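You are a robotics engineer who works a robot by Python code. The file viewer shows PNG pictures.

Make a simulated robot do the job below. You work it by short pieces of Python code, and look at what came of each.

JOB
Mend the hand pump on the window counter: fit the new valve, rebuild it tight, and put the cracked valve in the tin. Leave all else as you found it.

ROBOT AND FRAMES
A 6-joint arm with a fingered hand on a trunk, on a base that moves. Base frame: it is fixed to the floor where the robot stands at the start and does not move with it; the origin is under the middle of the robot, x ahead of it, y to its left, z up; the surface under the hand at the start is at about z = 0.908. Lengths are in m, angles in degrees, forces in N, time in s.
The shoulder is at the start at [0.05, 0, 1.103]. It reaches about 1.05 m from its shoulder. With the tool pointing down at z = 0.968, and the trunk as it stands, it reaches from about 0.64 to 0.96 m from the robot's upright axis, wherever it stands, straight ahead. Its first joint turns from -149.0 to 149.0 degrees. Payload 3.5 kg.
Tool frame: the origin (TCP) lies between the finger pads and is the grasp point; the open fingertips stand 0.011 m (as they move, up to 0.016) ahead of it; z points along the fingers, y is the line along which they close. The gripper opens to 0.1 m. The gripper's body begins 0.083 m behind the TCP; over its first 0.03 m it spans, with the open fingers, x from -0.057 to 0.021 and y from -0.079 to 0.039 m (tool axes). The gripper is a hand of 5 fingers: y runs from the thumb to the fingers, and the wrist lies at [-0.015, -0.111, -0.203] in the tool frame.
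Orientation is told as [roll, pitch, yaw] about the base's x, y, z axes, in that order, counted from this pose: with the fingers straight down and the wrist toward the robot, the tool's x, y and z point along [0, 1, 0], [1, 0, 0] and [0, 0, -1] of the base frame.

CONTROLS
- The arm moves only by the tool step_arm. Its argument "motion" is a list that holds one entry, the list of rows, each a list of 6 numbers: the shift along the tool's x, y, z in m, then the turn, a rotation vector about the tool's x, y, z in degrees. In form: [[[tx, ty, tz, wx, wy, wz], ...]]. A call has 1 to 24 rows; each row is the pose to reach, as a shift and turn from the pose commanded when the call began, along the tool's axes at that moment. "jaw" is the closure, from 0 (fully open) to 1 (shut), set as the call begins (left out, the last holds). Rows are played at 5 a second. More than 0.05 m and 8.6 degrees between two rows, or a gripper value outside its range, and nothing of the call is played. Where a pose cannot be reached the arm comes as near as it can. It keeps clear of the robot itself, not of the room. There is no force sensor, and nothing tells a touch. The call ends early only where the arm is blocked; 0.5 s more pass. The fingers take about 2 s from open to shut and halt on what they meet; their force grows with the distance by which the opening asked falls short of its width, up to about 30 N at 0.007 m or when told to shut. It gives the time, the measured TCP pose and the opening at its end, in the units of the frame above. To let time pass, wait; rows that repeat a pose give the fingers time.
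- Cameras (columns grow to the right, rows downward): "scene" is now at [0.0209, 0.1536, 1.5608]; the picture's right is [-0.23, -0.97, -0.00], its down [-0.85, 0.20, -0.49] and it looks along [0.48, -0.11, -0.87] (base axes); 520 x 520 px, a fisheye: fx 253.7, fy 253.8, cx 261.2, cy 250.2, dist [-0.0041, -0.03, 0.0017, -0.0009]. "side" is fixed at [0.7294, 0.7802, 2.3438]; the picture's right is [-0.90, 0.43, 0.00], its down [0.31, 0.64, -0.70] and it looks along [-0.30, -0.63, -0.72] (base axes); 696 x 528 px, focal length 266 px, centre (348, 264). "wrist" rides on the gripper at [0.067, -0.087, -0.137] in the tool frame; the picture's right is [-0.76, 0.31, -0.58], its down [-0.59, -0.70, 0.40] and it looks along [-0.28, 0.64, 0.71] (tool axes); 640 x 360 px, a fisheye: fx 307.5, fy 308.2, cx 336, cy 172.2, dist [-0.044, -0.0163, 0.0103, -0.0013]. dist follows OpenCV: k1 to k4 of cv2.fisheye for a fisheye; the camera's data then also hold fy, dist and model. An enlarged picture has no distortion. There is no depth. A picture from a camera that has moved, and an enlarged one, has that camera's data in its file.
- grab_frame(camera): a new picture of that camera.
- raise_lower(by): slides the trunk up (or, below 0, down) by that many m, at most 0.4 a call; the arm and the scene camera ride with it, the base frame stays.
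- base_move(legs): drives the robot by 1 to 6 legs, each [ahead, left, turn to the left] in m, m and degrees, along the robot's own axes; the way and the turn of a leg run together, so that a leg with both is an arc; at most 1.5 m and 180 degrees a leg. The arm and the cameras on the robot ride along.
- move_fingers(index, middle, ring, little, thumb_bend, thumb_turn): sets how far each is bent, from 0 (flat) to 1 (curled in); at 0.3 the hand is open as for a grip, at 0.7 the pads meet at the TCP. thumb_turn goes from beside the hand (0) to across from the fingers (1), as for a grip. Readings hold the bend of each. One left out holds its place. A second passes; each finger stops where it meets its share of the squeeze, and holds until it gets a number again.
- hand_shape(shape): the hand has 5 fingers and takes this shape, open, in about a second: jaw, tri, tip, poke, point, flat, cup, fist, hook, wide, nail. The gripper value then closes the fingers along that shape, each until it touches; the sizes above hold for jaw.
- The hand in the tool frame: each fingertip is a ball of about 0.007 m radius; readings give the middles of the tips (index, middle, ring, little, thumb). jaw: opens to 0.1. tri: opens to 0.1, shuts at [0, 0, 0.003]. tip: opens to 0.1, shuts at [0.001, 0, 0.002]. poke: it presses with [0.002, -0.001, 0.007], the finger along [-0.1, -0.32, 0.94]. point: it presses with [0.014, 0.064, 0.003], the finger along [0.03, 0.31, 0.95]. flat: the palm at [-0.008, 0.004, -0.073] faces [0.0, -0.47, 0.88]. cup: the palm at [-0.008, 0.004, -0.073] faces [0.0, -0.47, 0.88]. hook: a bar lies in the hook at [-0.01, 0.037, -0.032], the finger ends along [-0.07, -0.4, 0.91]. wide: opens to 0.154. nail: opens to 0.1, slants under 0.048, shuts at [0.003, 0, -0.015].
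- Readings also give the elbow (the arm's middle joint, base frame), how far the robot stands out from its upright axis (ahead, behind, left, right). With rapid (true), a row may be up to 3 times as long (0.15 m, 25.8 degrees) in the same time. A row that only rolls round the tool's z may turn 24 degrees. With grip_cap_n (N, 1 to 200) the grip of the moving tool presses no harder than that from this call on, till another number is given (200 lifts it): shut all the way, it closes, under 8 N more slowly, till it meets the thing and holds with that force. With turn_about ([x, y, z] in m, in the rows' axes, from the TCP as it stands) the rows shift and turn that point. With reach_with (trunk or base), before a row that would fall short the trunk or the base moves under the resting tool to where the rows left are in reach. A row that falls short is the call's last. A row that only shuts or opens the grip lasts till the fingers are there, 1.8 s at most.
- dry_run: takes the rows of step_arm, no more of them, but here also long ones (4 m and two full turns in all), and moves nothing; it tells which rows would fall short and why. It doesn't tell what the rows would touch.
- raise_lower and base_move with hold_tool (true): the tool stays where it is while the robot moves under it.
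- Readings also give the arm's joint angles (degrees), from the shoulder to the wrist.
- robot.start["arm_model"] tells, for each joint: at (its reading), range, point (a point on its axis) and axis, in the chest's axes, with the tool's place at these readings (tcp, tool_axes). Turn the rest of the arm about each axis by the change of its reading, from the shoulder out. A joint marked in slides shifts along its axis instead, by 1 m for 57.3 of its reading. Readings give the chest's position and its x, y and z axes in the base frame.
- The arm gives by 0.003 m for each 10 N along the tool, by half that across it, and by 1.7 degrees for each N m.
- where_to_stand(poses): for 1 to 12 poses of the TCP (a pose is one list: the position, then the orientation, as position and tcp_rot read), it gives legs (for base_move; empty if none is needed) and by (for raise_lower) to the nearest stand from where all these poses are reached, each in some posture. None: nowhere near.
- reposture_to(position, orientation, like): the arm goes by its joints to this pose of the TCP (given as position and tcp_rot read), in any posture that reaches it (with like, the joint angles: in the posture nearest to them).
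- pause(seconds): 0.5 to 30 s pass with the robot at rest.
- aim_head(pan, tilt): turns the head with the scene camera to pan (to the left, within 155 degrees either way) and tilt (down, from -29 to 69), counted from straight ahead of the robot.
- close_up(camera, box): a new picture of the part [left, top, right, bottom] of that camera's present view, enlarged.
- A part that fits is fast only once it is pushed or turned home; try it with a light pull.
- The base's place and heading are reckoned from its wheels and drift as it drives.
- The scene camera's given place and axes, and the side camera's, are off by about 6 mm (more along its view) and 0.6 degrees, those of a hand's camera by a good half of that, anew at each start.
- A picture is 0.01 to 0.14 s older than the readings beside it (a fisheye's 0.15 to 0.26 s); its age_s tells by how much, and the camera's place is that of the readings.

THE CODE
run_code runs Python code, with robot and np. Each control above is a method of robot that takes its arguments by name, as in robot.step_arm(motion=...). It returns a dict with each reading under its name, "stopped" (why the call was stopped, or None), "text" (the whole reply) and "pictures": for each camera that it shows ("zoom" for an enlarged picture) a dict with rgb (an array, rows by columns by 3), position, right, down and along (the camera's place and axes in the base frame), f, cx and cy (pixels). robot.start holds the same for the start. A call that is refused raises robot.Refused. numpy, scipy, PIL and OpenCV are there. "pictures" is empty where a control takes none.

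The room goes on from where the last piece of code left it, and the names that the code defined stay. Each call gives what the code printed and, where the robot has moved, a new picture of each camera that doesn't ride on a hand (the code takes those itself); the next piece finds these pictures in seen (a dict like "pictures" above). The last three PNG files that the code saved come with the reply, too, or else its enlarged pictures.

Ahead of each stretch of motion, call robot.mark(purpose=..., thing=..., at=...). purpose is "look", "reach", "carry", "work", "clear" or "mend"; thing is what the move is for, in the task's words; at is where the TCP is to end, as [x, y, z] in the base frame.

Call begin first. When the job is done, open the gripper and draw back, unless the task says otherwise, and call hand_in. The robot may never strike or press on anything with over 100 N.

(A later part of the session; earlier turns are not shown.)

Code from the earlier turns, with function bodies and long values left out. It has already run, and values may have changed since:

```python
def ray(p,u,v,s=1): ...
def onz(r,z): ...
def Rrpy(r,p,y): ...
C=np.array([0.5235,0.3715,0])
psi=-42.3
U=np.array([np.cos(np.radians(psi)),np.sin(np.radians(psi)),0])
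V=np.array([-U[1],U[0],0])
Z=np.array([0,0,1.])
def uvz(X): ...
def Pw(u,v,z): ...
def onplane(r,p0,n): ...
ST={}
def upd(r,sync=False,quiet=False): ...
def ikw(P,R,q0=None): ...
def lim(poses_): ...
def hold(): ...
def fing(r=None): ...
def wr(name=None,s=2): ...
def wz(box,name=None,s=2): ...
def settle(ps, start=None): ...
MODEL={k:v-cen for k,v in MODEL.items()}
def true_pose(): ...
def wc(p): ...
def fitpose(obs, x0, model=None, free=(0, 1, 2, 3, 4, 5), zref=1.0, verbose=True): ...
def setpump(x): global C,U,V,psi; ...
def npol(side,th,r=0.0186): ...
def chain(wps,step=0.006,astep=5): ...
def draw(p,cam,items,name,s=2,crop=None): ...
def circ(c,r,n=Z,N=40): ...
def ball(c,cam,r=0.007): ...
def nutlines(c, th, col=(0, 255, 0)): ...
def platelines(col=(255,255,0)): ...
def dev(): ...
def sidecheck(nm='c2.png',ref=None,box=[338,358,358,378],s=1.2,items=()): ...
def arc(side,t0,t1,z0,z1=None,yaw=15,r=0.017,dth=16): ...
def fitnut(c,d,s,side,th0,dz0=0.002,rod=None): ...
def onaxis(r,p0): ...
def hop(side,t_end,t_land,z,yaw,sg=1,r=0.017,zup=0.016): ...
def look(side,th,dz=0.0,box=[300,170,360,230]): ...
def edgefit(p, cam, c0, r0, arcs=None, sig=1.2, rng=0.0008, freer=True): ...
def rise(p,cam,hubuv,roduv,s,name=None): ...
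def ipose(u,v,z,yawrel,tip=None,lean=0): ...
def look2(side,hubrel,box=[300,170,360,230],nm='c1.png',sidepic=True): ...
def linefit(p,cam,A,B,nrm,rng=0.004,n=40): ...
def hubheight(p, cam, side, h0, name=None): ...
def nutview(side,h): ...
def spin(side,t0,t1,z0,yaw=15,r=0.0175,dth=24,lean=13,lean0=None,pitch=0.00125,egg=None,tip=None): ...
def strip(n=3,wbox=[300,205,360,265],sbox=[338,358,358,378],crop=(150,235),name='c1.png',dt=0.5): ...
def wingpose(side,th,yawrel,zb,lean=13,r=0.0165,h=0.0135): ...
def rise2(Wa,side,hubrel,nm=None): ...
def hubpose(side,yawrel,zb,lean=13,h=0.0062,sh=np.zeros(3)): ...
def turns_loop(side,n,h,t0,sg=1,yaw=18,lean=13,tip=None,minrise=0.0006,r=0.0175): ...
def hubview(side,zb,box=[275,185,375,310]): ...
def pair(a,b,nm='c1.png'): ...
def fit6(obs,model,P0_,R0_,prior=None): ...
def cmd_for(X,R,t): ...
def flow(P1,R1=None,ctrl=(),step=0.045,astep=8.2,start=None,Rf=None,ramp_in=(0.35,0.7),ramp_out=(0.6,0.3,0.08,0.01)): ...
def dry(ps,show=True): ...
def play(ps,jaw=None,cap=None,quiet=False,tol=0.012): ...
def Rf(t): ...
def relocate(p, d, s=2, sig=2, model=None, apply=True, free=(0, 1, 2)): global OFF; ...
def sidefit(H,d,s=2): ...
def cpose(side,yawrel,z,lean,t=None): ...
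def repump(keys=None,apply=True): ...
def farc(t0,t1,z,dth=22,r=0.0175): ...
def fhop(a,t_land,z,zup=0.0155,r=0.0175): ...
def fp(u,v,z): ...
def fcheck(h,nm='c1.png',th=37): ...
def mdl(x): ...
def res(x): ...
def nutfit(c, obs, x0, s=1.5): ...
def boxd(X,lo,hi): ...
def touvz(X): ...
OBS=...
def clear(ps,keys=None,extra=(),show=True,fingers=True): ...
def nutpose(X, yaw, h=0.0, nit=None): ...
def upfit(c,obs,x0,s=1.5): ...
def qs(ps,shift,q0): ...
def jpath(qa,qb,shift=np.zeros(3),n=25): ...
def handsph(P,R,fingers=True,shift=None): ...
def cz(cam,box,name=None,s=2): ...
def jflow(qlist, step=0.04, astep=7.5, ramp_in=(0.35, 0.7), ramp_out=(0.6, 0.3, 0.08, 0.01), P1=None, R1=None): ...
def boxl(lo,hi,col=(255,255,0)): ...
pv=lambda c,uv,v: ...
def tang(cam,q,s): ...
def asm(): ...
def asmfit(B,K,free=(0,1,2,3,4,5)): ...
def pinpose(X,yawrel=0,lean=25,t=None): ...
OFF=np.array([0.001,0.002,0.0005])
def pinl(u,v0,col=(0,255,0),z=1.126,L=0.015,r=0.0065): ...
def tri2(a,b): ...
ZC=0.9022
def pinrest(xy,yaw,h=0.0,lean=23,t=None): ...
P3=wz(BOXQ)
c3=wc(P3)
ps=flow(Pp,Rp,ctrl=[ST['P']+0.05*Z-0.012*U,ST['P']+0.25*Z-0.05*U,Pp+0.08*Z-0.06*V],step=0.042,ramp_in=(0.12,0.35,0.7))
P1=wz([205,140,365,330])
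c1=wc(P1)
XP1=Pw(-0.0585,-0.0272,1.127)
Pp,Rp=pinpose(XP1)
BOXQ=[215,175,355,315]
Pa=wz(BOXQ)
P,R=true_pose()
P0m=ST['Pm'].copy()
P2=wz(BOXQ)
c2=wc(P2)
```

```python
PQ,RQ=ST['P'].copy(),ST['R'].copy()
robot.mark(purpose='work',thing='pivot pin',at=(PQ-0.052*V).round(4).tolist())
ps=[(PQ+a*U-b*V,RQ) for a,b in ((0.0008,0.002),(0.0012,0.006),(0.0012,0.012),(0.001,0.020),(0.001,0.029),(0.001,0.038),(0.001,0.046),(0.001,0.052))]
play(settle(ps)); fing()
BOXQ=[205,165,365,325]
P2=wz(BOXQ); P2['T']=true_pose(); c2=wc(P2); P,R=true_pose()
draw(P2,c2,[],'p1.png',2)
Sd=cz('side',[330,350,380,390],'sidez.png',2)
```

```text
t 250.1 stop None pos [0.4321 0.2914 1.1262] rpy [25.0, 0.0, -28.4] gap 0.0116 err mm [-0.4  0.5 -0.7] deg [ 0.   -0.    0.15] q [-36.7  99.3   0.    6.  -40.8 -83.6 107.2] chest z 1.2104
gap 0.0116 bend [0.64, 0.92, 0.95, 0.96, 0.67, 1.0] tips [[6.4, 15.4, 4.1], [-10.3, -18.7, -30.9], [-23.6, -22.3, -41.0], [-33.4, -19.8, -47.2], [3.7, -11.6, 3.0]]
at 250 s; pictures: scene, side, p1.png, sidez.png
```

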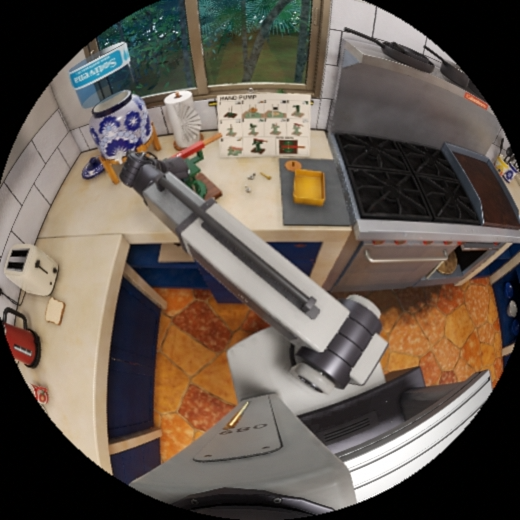

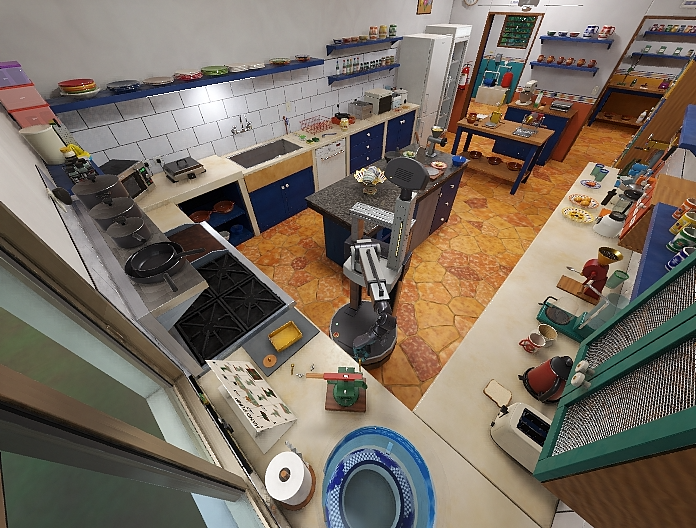

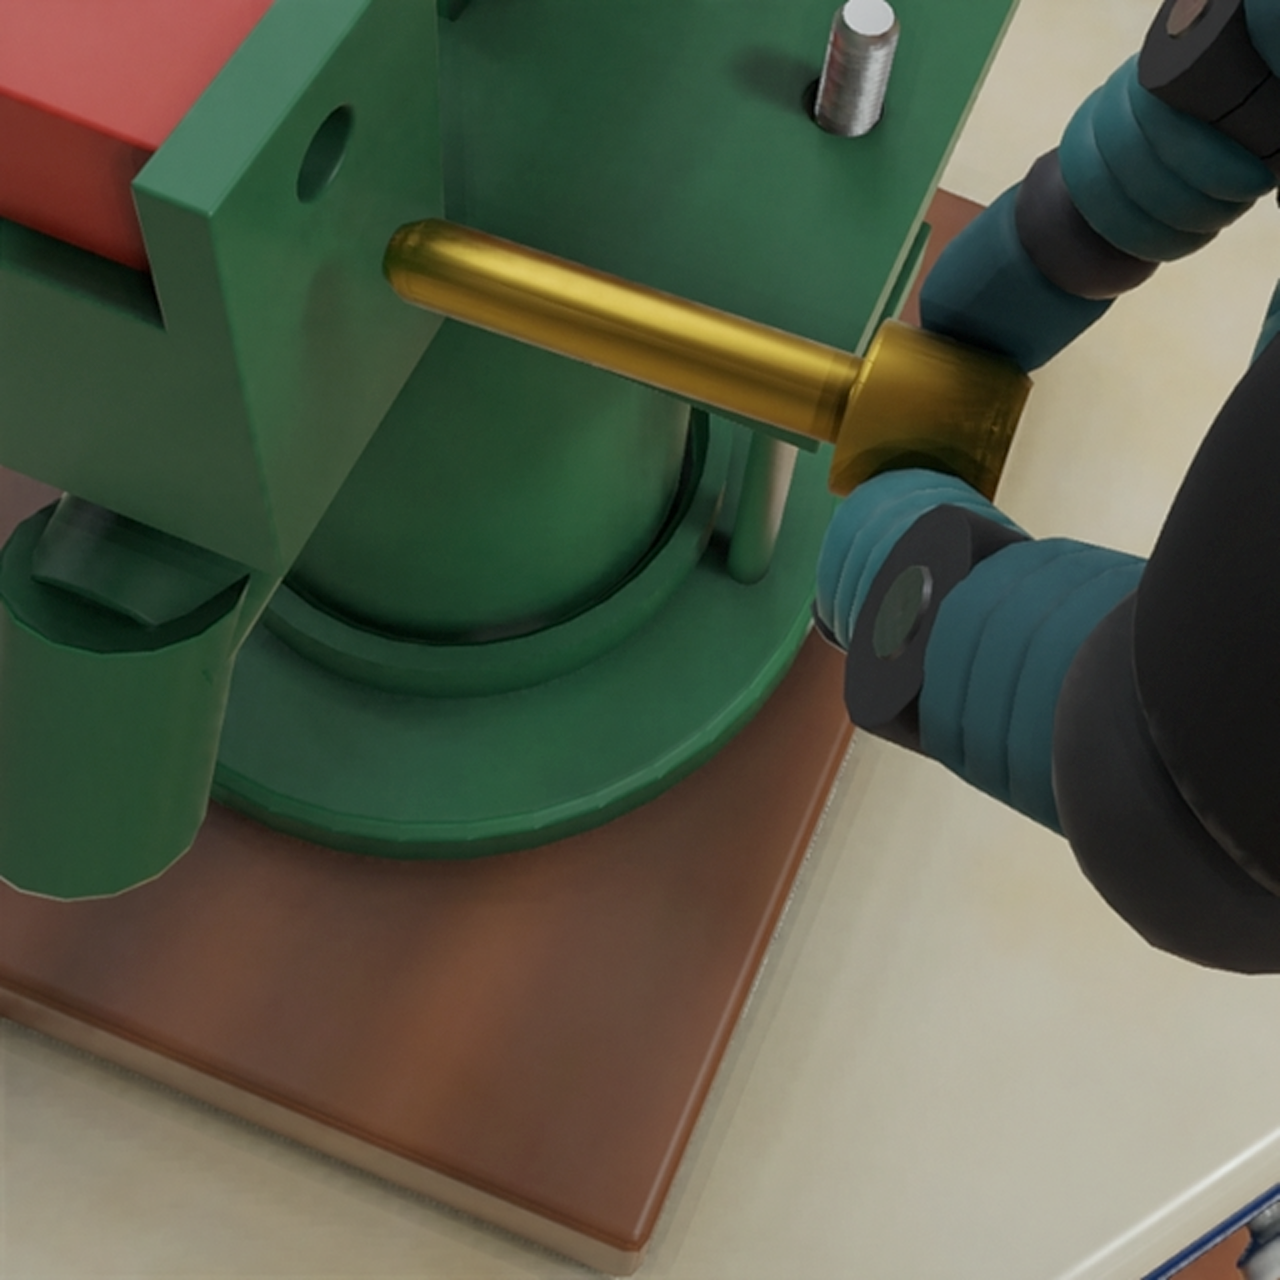

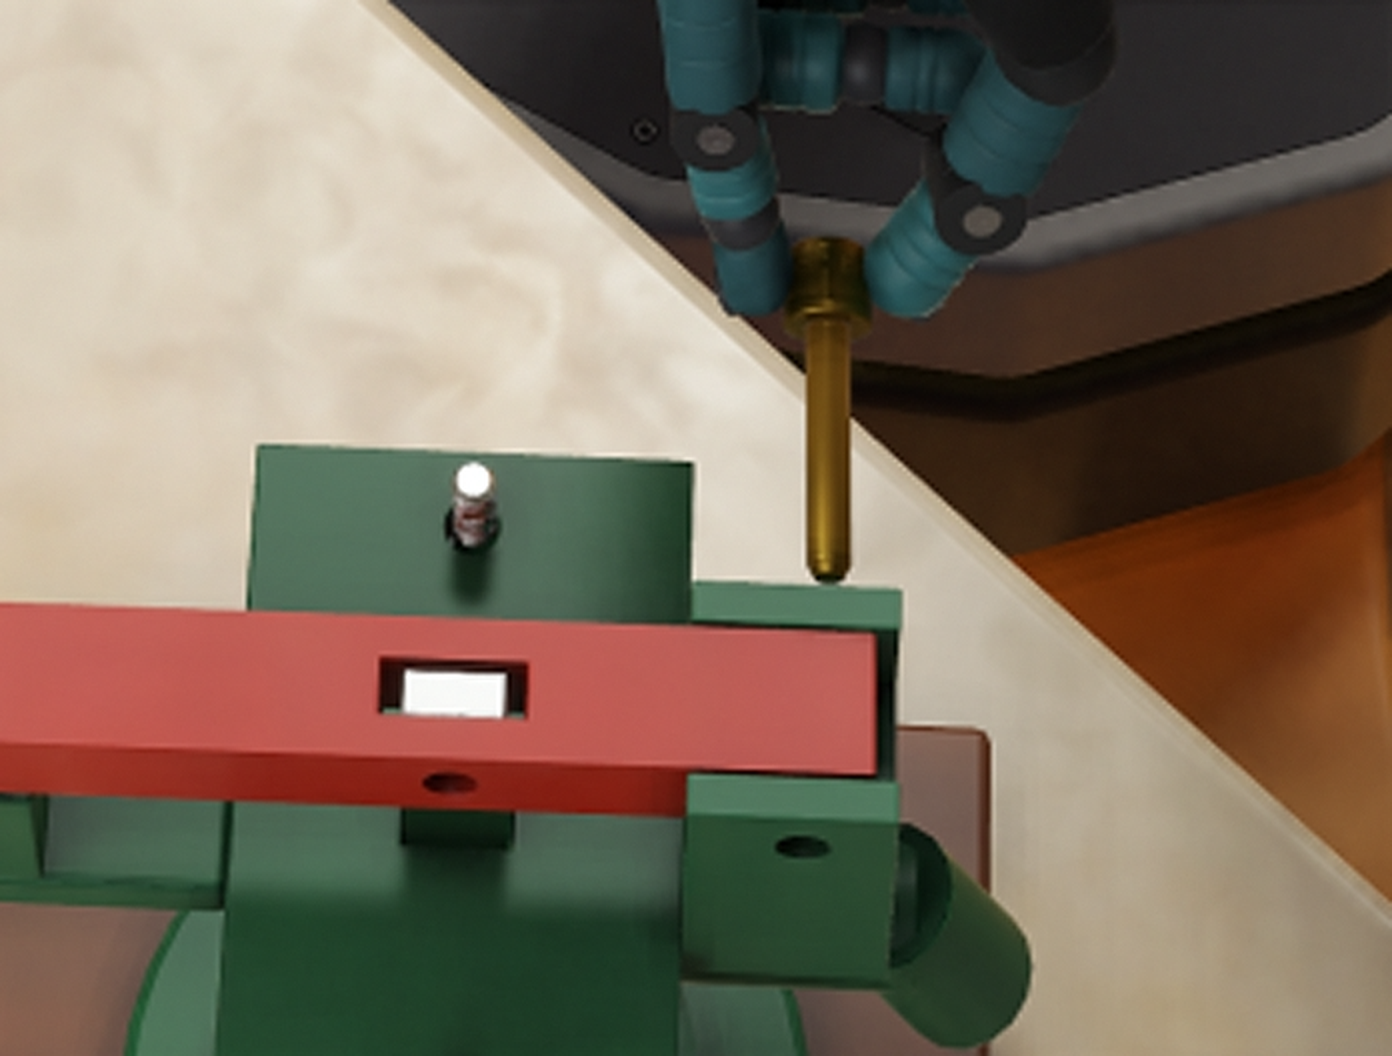

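```python
PFORK=P2; SFORK=Sd
for q in ((325,153),(210,213),(350,106),(300,200)): print((uvz(onplane(ray(c2,*q,2),Pw(0,-0.0190,0),V))*1000).round(1))
HEADT=np.array([0.0055,0.0018,0.0025])
PB_xy=np.array([0.66,0.058])
Pq,Rq=pinrest(PB_xy,psi+4,0.0015,lean=21.5)
ps=flow(Pq,Rq,ctrl=[ST['P']-0.07*V+0.02*Z,Pq+0.22*Z-0.05*U,Pq+0.1*Z],step=0.04)
o=clear(ps,extra=[([0.05,0,0.023],0.005),([0.03,0.002,0.013],0.005)]); print(lim(ps)); assert dry(ps)
robot.mark(purpose='carry',thing='pivot pin',at=Pq.round(4).tolist())
play(ps); fing()
P3=wz(BOXQ); P3['T']=true_pose(); c3=wc(P3); draw(P3,c3,[],'p1.png',1.5)
```

```text
[ -59.   -19.  1127.7]
[ -74.6  -19.  1139.3]
[ -54.7  -19.  1129.4]
[ -63.3  -19.  1126. ]
{'lever': (26, 0, 22), 'fork': (2, 0, 22), 'pin': (46, 1, 22), 'plate': (48, 0, 14), 'rodn': (37, 2, 22), 'counter': (-6, 15, 14)}
([], array([-36.4,  77.2,   0. ,   0.8, -40.7, -84. ,  82.1]), array([ -1.7, 100.9,   0. ,   5.3, -30. , -45.7, 106.5]))
every row is in reach
t 253.8 stop None pos [0.6546 0.0531 0.9122] rpy [21.6, 0.2, -24.2] gap 0.0111 err mm [-0.3  1.8  1.1] deg [0.17 0.14 0.35] q [ -2.   77.5   0.    2.9 -32.  -46.   84.4] chest z 1.2095
gap 0.0111 bend [0.64, 0.92, 0.95, 0.96, 0.67, 1.0] tips [[6.4, 15.4, 4.1], [-10.3, -18.7, -30.9], [-23.6, -22.3, -41.0], [-33.4, -19.8, -47.2], [3.7, -11.6, 3.0]]
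at 254 s; pictures: scene, side, p1.png
```

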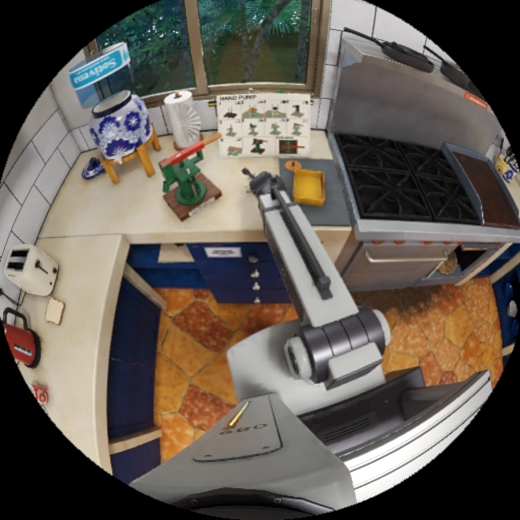

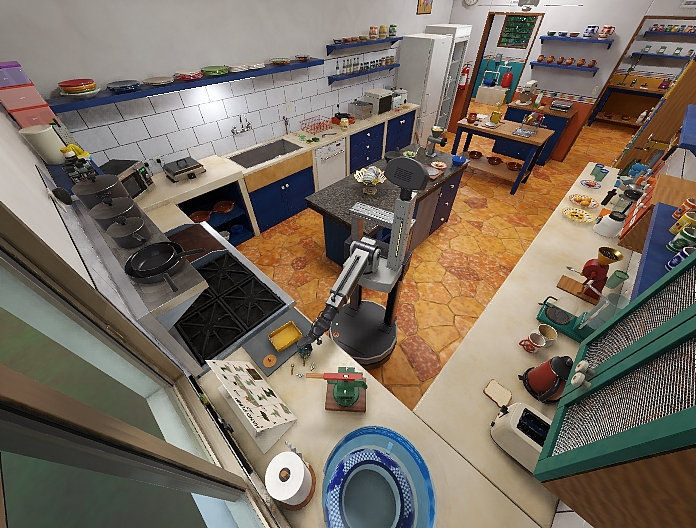

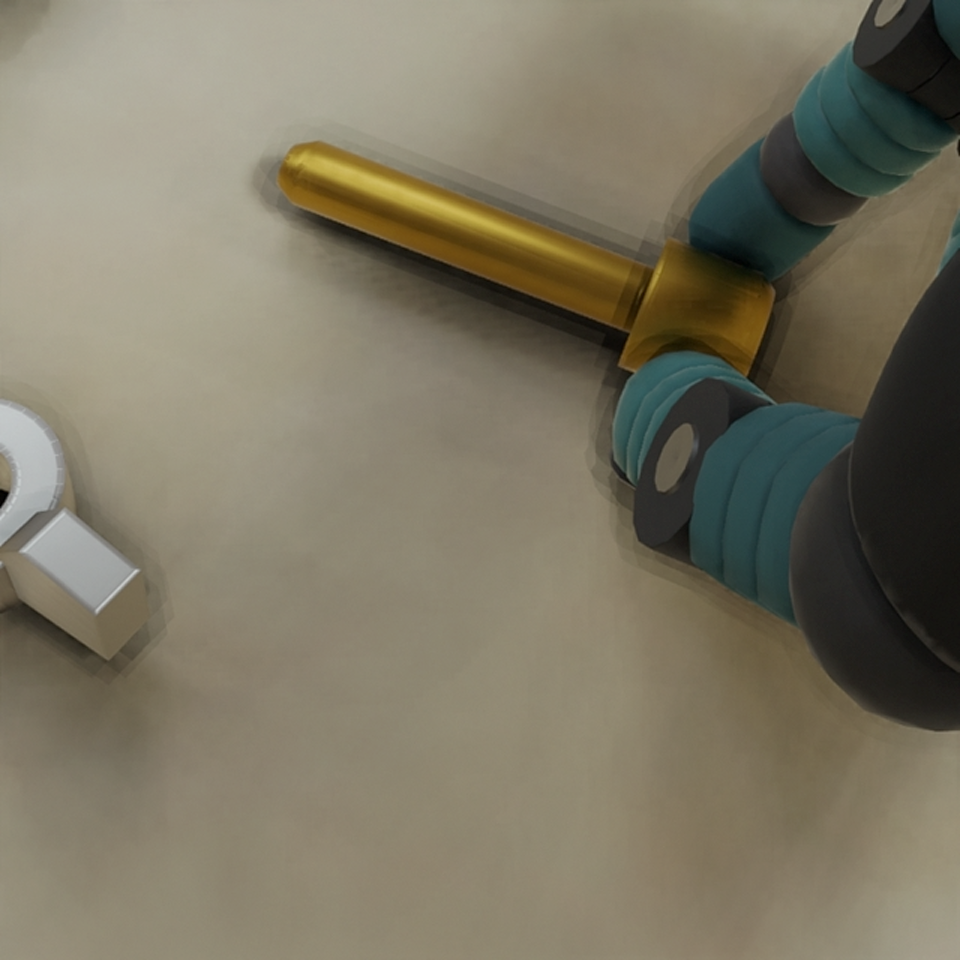

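```python
PBPOSE=(ST['P'].copy(),ST['R'].copy())
robot.mark(purpose='clear',thing='pivot pin',at=ST['P'].round(4).tolist())
r=upd(robot.move_fingers(index=0.56,thumb_bend=0.58,thumb_turn=0.96)); fing()
P3=wz(BOXQ); P3['T']=true_pose(); c3=wc(P3); draw(P3,c3,[],'p1.png',1.5)
OBS['stop']=([0.04,-0.012,1.068],[0.089,0.012,1.114]); OBS['fork']=([-0.076,-0.02,1.068],[-0.04,0.02,1.139]); OBS.pop('pin',None)
OBS['prod']=([-0.009,-0.004,1.07],[0.009,0.004,1.136])
RL=Rrpy(0,0,psi+90); XL=Pw(0.026,0.0005,1.1275)
Pp,Rp=cmd_for(XL+0.04*Z,RL,np.zeros(3))
ps=flow(Pp,Rp,ctrl=[ST['P']+0.06*Z,ST['P']+0.28*Z,Pp+0.08*Z-0.03*V],step=0.042,ramp_in=(0.15,0.35,0.7))
o=clear(ps,fingers=0.035); print(len(ps),lim(ps),dry(ps))
XLP=np.array([0.768,0.226,ZC+0.0135]); RLP=Rrpy(0,0,22)
clear([cmd_for(XLP,RLP,np.zeros(3))],keys=[k for k in OBS if k!='lever'],fingers=0.035); print(ikw(*cmd_for(XLP,RLP,np.zeros(3))).round(1))
```

```text
t 255.1 stop None pos [0.6548 0.0536 0.9106] rpy [21.6, 0.3, -24.2] gap 0.0333 err mm [-0.1  2.3 -0.5] deg [0.21 0.23 0.35] q [ -2.   77.5   0.    2.9 -32.  -46.   84.4] chest z 1.2095
gap 0.0333 bend [0.57, 0.92, 0.95, 0.96, 0.57, 0.98] tips [[6.3, 23.7, 3.0], [-8.8, -18.0, -30.7], [-23.6, -22.3, -41.0], [-33.4, -19.8, -47.2], [4.7, -25.1, 2.3]]
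{'lever': (28, 16, 11), 'stop': (47, 16, 11), 'prod': (37, 16, 20), 'counter': (-8, 0, 14)}
every row is in reach
17 ([], array([-16.5,  77.7,   0. ,   1.8, -31.8, -67.6, -10.8]), array([  0.3, 107. ,   0. ,  11.1,   6.7, -44.9,  82.9])) True
{'stop': (39, 0, 1), 'counter': (-1, 0, 11), 'card': (30, 0, 11)}
[ -4.2  82.8   0.   14.6 -13.7 -47.9  23. ]
at 255 s; pictures: scene, side, p1.png
```

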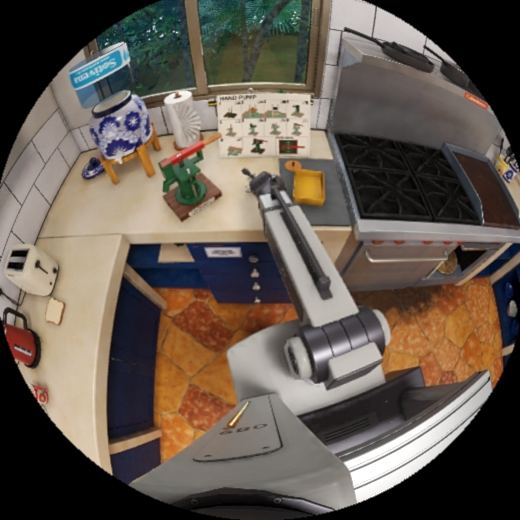

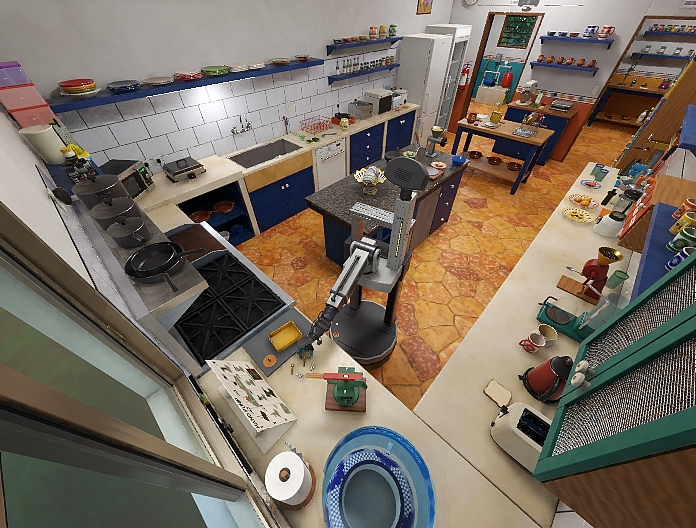

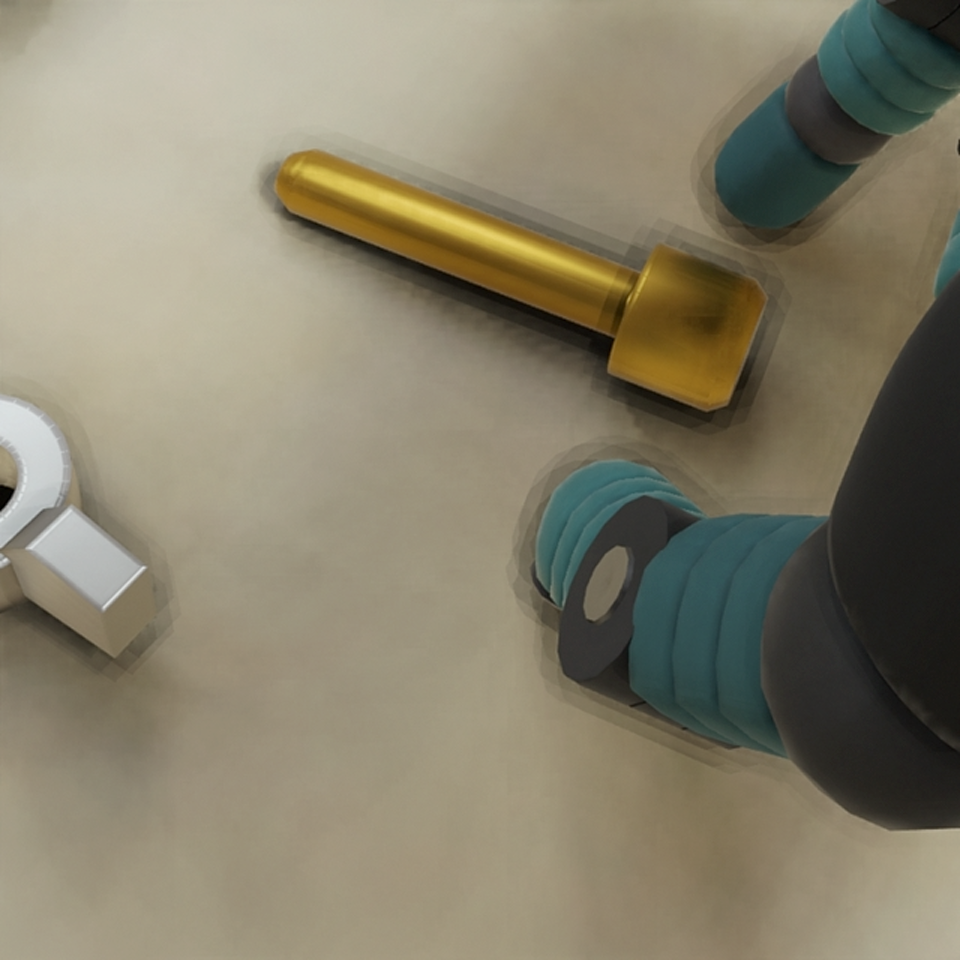

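```python
ps=flow(Pp,Rp,ctrl=[ST['P']+0.09*Z,ST['P']+0.28*Z,Pp+0.08*Z-0.03*V],step=0.042,ramp_in=(0.4,0.8))
robot.mark(purpose='reach',thing='pump lever',at=XL.round(4).tolist())
play(ps,jaw=0.45); fing()
Wf=wr('wrist.png')
L1=wz([150,130,380,360]); L1['T']=true_pose(); c1=wc(L1)
draw(L1,c1,platelines()+[([Pw(*MODEL[k])],(255,0,255)) for k in('slot_hn','slot_pf','rodn','rodf','lev_pn','lev_pf','lev_hn','lev_hf','forkn')],'p1.png',2)
```

```text
t 258.6 stop None pos [0.5499 0.3258 1.1646] rpy [0.0, -0.1, 61.8] gap 0.0553 err mm [-1.8  1.9 -2.4] deg [ 0.09 -0.05  0.35] q [-16.7 103.6   0.   11.    6.8 -67.2 -10.9] chest z 1.2085
gap 0.0553 bend [0.48, 0.48, 0.48, 0.48, 0.47, 1.0] tips [[5.8, 35.3, 2.7], [-10.7, 34.1, 2.7], [-27.7, 35.2, 0.1], [-42.6, 35.8, -13.1], [0.5, -35.1, 3.3]]
at 259 s; pictures: scene, side, wrist.png, p1.png
```

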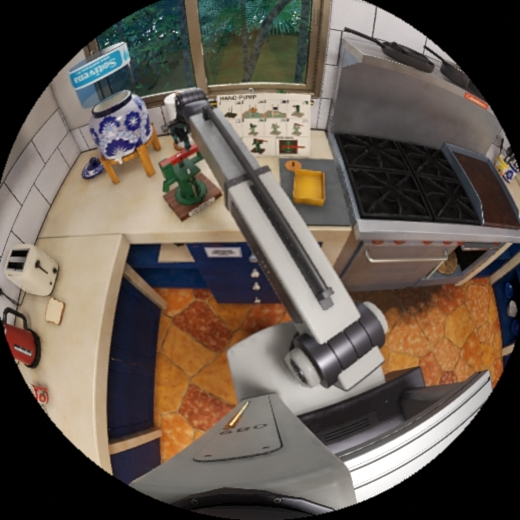

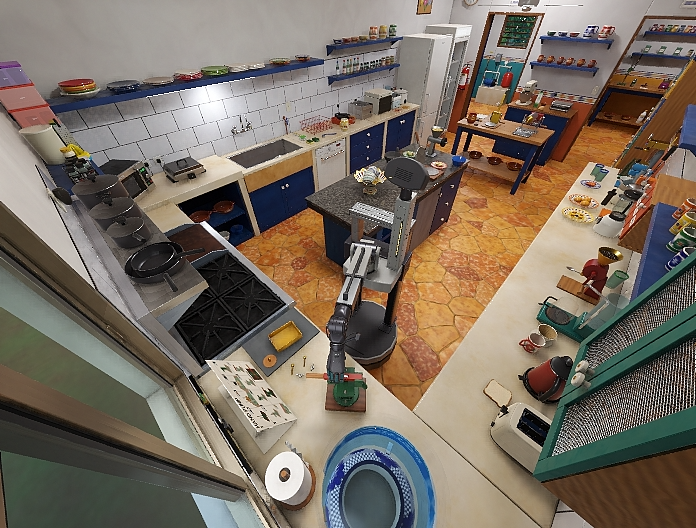

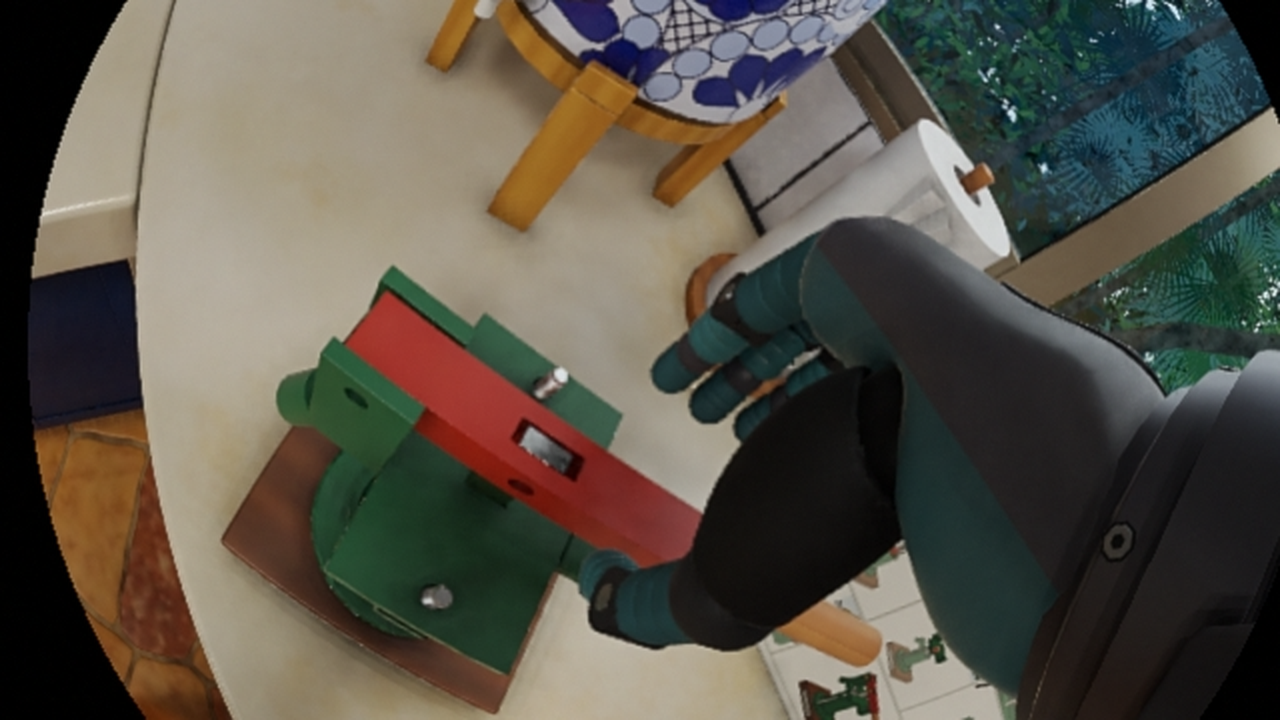

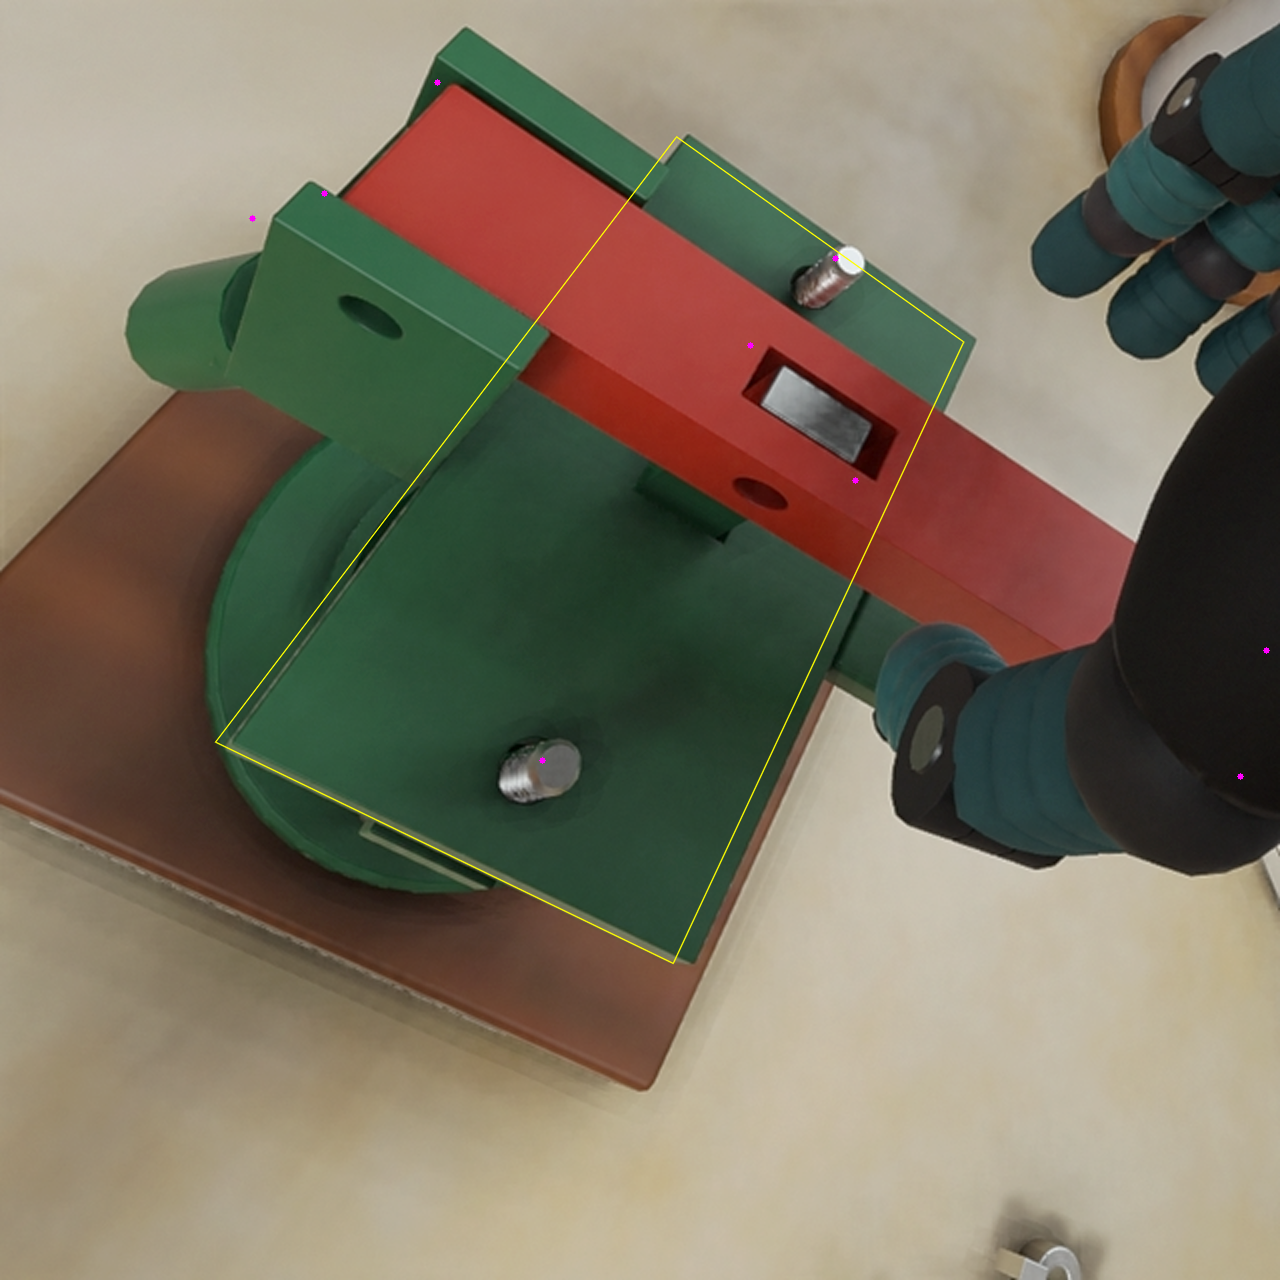

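```python
x=relocate(L1,{'rodn':(558,765),'rodf':(850,260),'base_hn':(647,1088)}); c1=wc(L1)
xl=fitpose([(c1,{'slot_pf':(769,345),'slot_hn':(876,481),'lev_pf':(453,83)},2,2)],[C[0],C[1],0,0,0,psi],free=(0,1,2,5)); print('lever',(uvz(xl[:3])*1000).round(1),xl[5]-psi)
xh=fitpose([(c1,{'pl_pf':(687,134),'pl_hf':(977,341),'pl_hn':(696,964),'pl_pn':(232,742)},2,2)],[C[0],C[1],0,0,0,psi],free=(0,1,2,5)); print('head',(uvz(xh[:3])*1000).round(1),xh[5]-psi)
pz=lambda c,uv,z,s=2:(uvz(onz(ray(c,*uv,s),z))*1000).round(1)
for z in (1.138,1.139): print('fork top',z,[pz(c1,q,z).tolist() for q in ((274,218),(310,181),(520,370),(551,330),(466,27),(437,56),(668,171),(647,199))])
print('slot',[pz(c1,q,1.137).tolist() for q in ((769,345),(898,430),(876,481),(742,392))])
print('prod top',[pz(c1,q,1.135).tolist() for q in ((783,366),(873,425),(855,463),(760,402))])
```

```text
pose [  0.531    0.3366   0.0035   0.       0.     -28.5496] rms 1.6 max 3.6
seen shift u,v,z mm [ 1.8 -0.4  3.5]
OFF [-0.0004  0.0033 -0.003 ]
pose [  0.5302   0.3383  -0.0004   0.       0.     -28.073 ] rms 0.27 max 0.5
lever [ 0.3  0.7 -0.4] 0.4765570930456242
pose [  0.5302   0.3387  -0.0005   0.       0.     -28.3619] rms 0.88 max 1.9
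head [ 0.   1.1 -0.5] 0.18768446441049846
fork top 1.138 [[-74.7, -19.4, 1138.0], [-74.8, -12.8, 1138.0], [-39.8, -19.2, 1138.0], [-39.7, -12.2, 1138.0], [-74.9, 19.6, 1138.0], [-74.9, 12.9, 1138.0], [-40.0, 19.3, 1138.0], [-40.0, 13.2, 1138.0]]
fork top 1.139 [[-74.5, -19.8, 1139.0], [-74.7, -13.2, 1139.0], [-39.8, -19.6, 1139.0], [-39.8, -12.7, 1139.0], [-74.8, 18.9, 1139.0], [-74.7, 12.3, 1139.0], [-40.0, 18.7, 1139.0], [-40.0, 12.6, 1139.0]]
slot [[-12.5, 4.9, 1137.0], [12.3, 5.2, 1137.0], [12.7, -4.1, 1137.0], [-12.4, -4.0, 1137.0]]
prod top [[-8.6, 4.4, 1135.0], [8.8, 4.6, 1135.0], [9.0, -2.6, 1135.0], [-8.9, -2.8, 1135.0]]
at 259 s; pictures: none, as the robot has not moved
```

```python
MODEL.update({k:np.array(v) for k,v in {'fk_pn':(-0.0748,-0.0195,1.138),'fk_pni':(-0.0748,-0.0127,1.138),'fk_hn':(-0.0399,-0.0195,1.138),'fk_hni':(-0.0399,-0.0127,1.138),
 'fk_pf':(-0.0748,0.0195,1.138),'fk_pfi':(-0.0748,0.0127,1.138),'fk_hf':(-0.0399,0.0195,1.138),'fk_hfi':(-0.0399,0.0127,1.138),'slot_hf':(0.0125,0.0046,1.137),'slot_pn':(-0.0125,-0.0046,1.137)}.items()})
OFF[2]=-0.0022
XL=Pw(0.026,0.0009,1.1272); RL=Rrpy(0,0,psi+90.2)
Pp,Rp=cmd_for(XL,RL,np.zeros(3))
play(flow(Pp,Rp,step=0.014)); e0=ST['Pm']-ST['P']
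BOXL=[175,110,355,290]
L0=wz(BOXL); L0['T']=true_pose()
play(hold(),jaw=1.0,cap=16); fing()
L1=wz(BOXL); L1['T']=true_pose(); c1=wc(L1)
it=[([Pw(*MODEL[k])],(255,255,0)) for k in MODEL if k[:2] in('fk','sl','le','ro')]
draw(L0,wc(L0),it,'p0.png',1.5); draw(L1,c1,[],'p1.png',2)
```

```text
t 260.2 stop None pos [0.5519 0.3239 1.1287] rpy [0.1, -0.1, 61.7] gap 0.0553 err mm [-1.4  1.  -0.7] deg [0.14 0.04 0.05] q [-16.4 100.5   0.   10.6   7.2 -64.1 -11.5] chest z 1.2085
t 262.5 stop None pos [0.5517 0.3238 1.1288] rpy [0.0, -0.1, 61.8] gap 0.0196 err mm [-1.6  0.9 -0.6] deg [ 0.09 -0.05  0.15] q [-16.4 100.5   0.   10.6   7.2 -64.1 -11.6] chest z 1.2085
gap 0.0196 bend [0.61, 0.61, 0.61, 0.65, 0.63, 1.0] tips [[6.1, 17.6, 4.4], [-11.3, 17.5, 4.4], [-27.9, 19.4, 0.2], [-42.7, 15.9, -11.5], [0.2, -15.5, 3.6]]
at 263 s; pictures: scene, side, p0.png, p1.png
```

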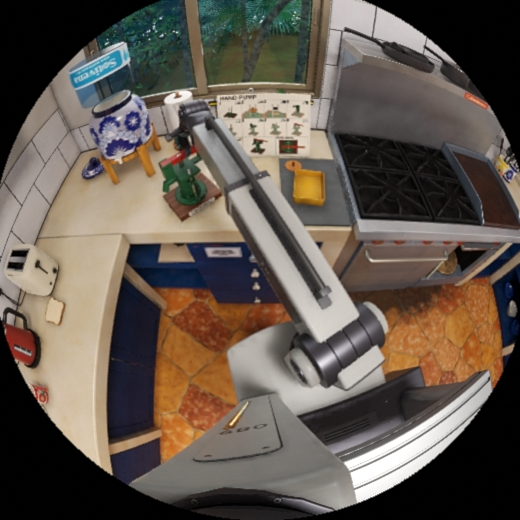

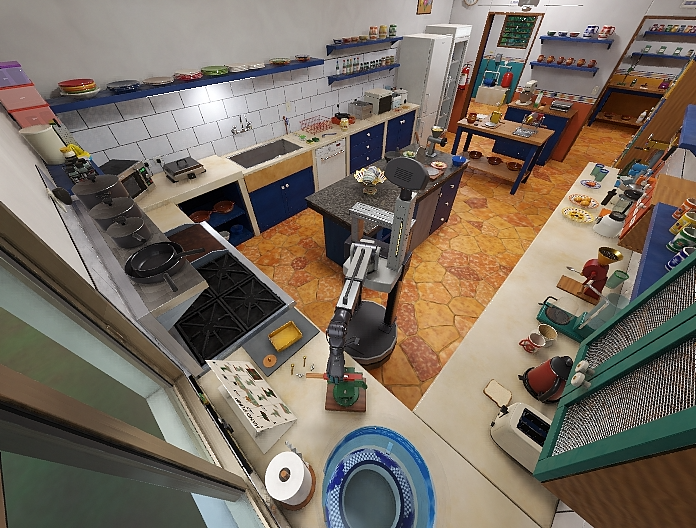

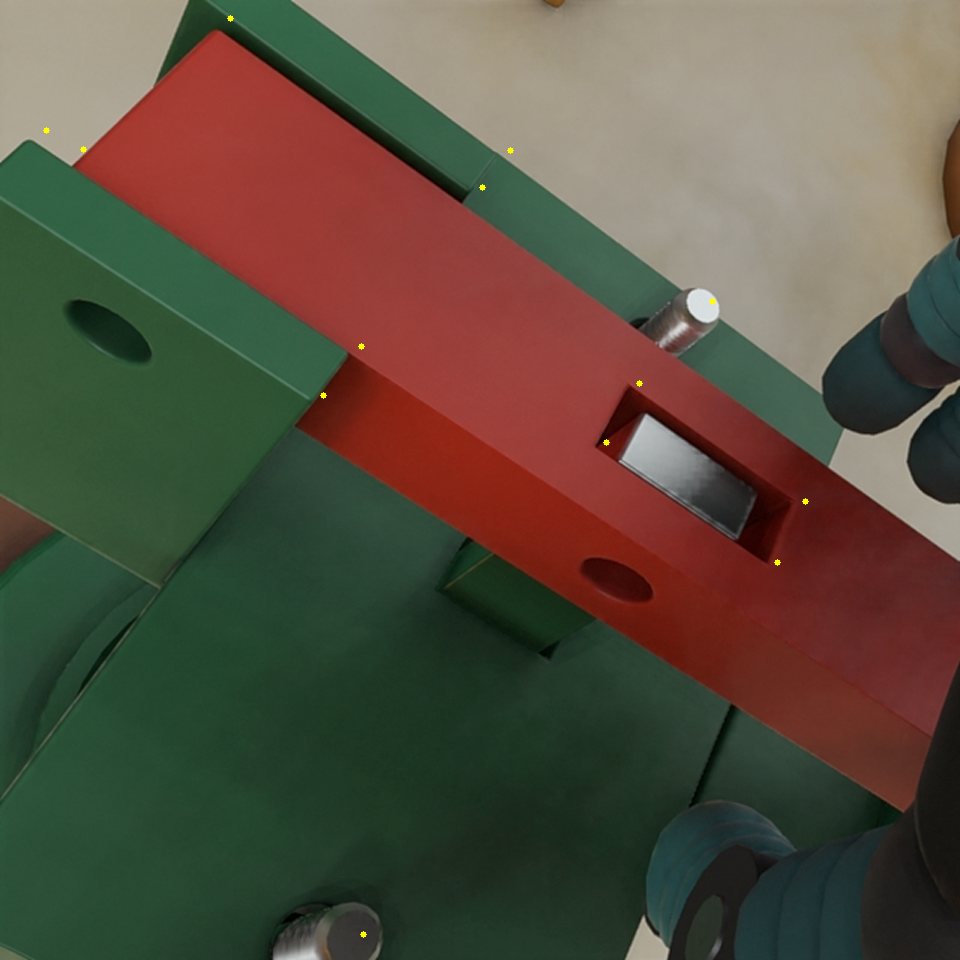

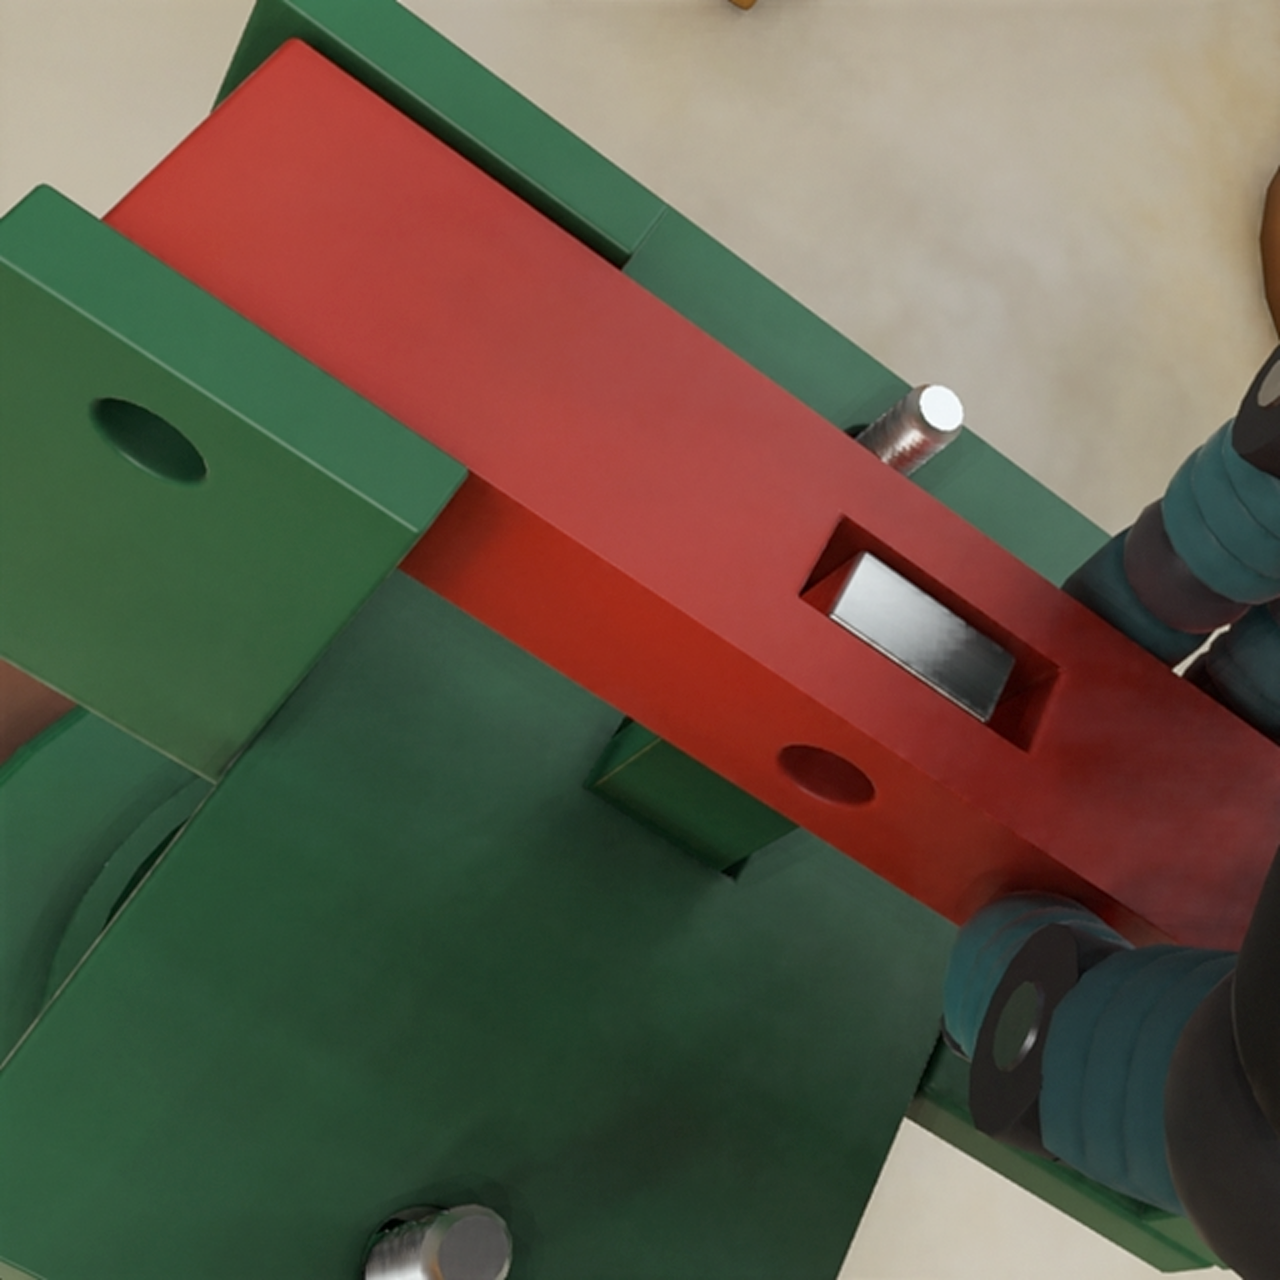

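```python
PLG,RLG=ST['P'].copy(),ST['R'].copy(); LGOFF=OFF.copy(); LGM=ST['Pm'].copy()
robot.mark(purpose='carry',thing='pump lever',at=(PLG+0.04*Z).round(4).tolist())
play([(PLG+d*Z,RLG) for d in (0.003,0.008,0.015,0.023,0.031,0.037,0.0395,0.04)]); fing()
L2=wz(BOXL); L2['T']=true_pose(); c2=wc(L2); draw(L2,c2,[],'p1.png',2)
Sc=cz('scene',[150,120,240,215],'scz.png',2)
Sd=cz('side',[300,350,380,415],'sidez.png',1.5)
```

```text
t 265.0 stop None pos [0.5539 0.3244 1.168 ] rpy [0.1, 0.0, 61.8] gap 0.0177 err mm [ 0.6  1.5 -1.4] deg [0.05 0.09 0.15] q [-16.4 103.9   0.   11.1   7.1 -67.5 -11.2] chest z 1.2085
gap 0.0177 bend [0.62, 0.61, 0.65, 0.67, 0.63, 1.0] tips [[4.9, 17.4, 3.7], [-11.3, 17.5, 4.4], [-26.7, 13.6, 0.6], [-41.6, 12.6, -10.1], [0.5, -15.7, 1.9]]
at 265 s; pictures: scene, side, p1.png, scz.png, sidez.png
```

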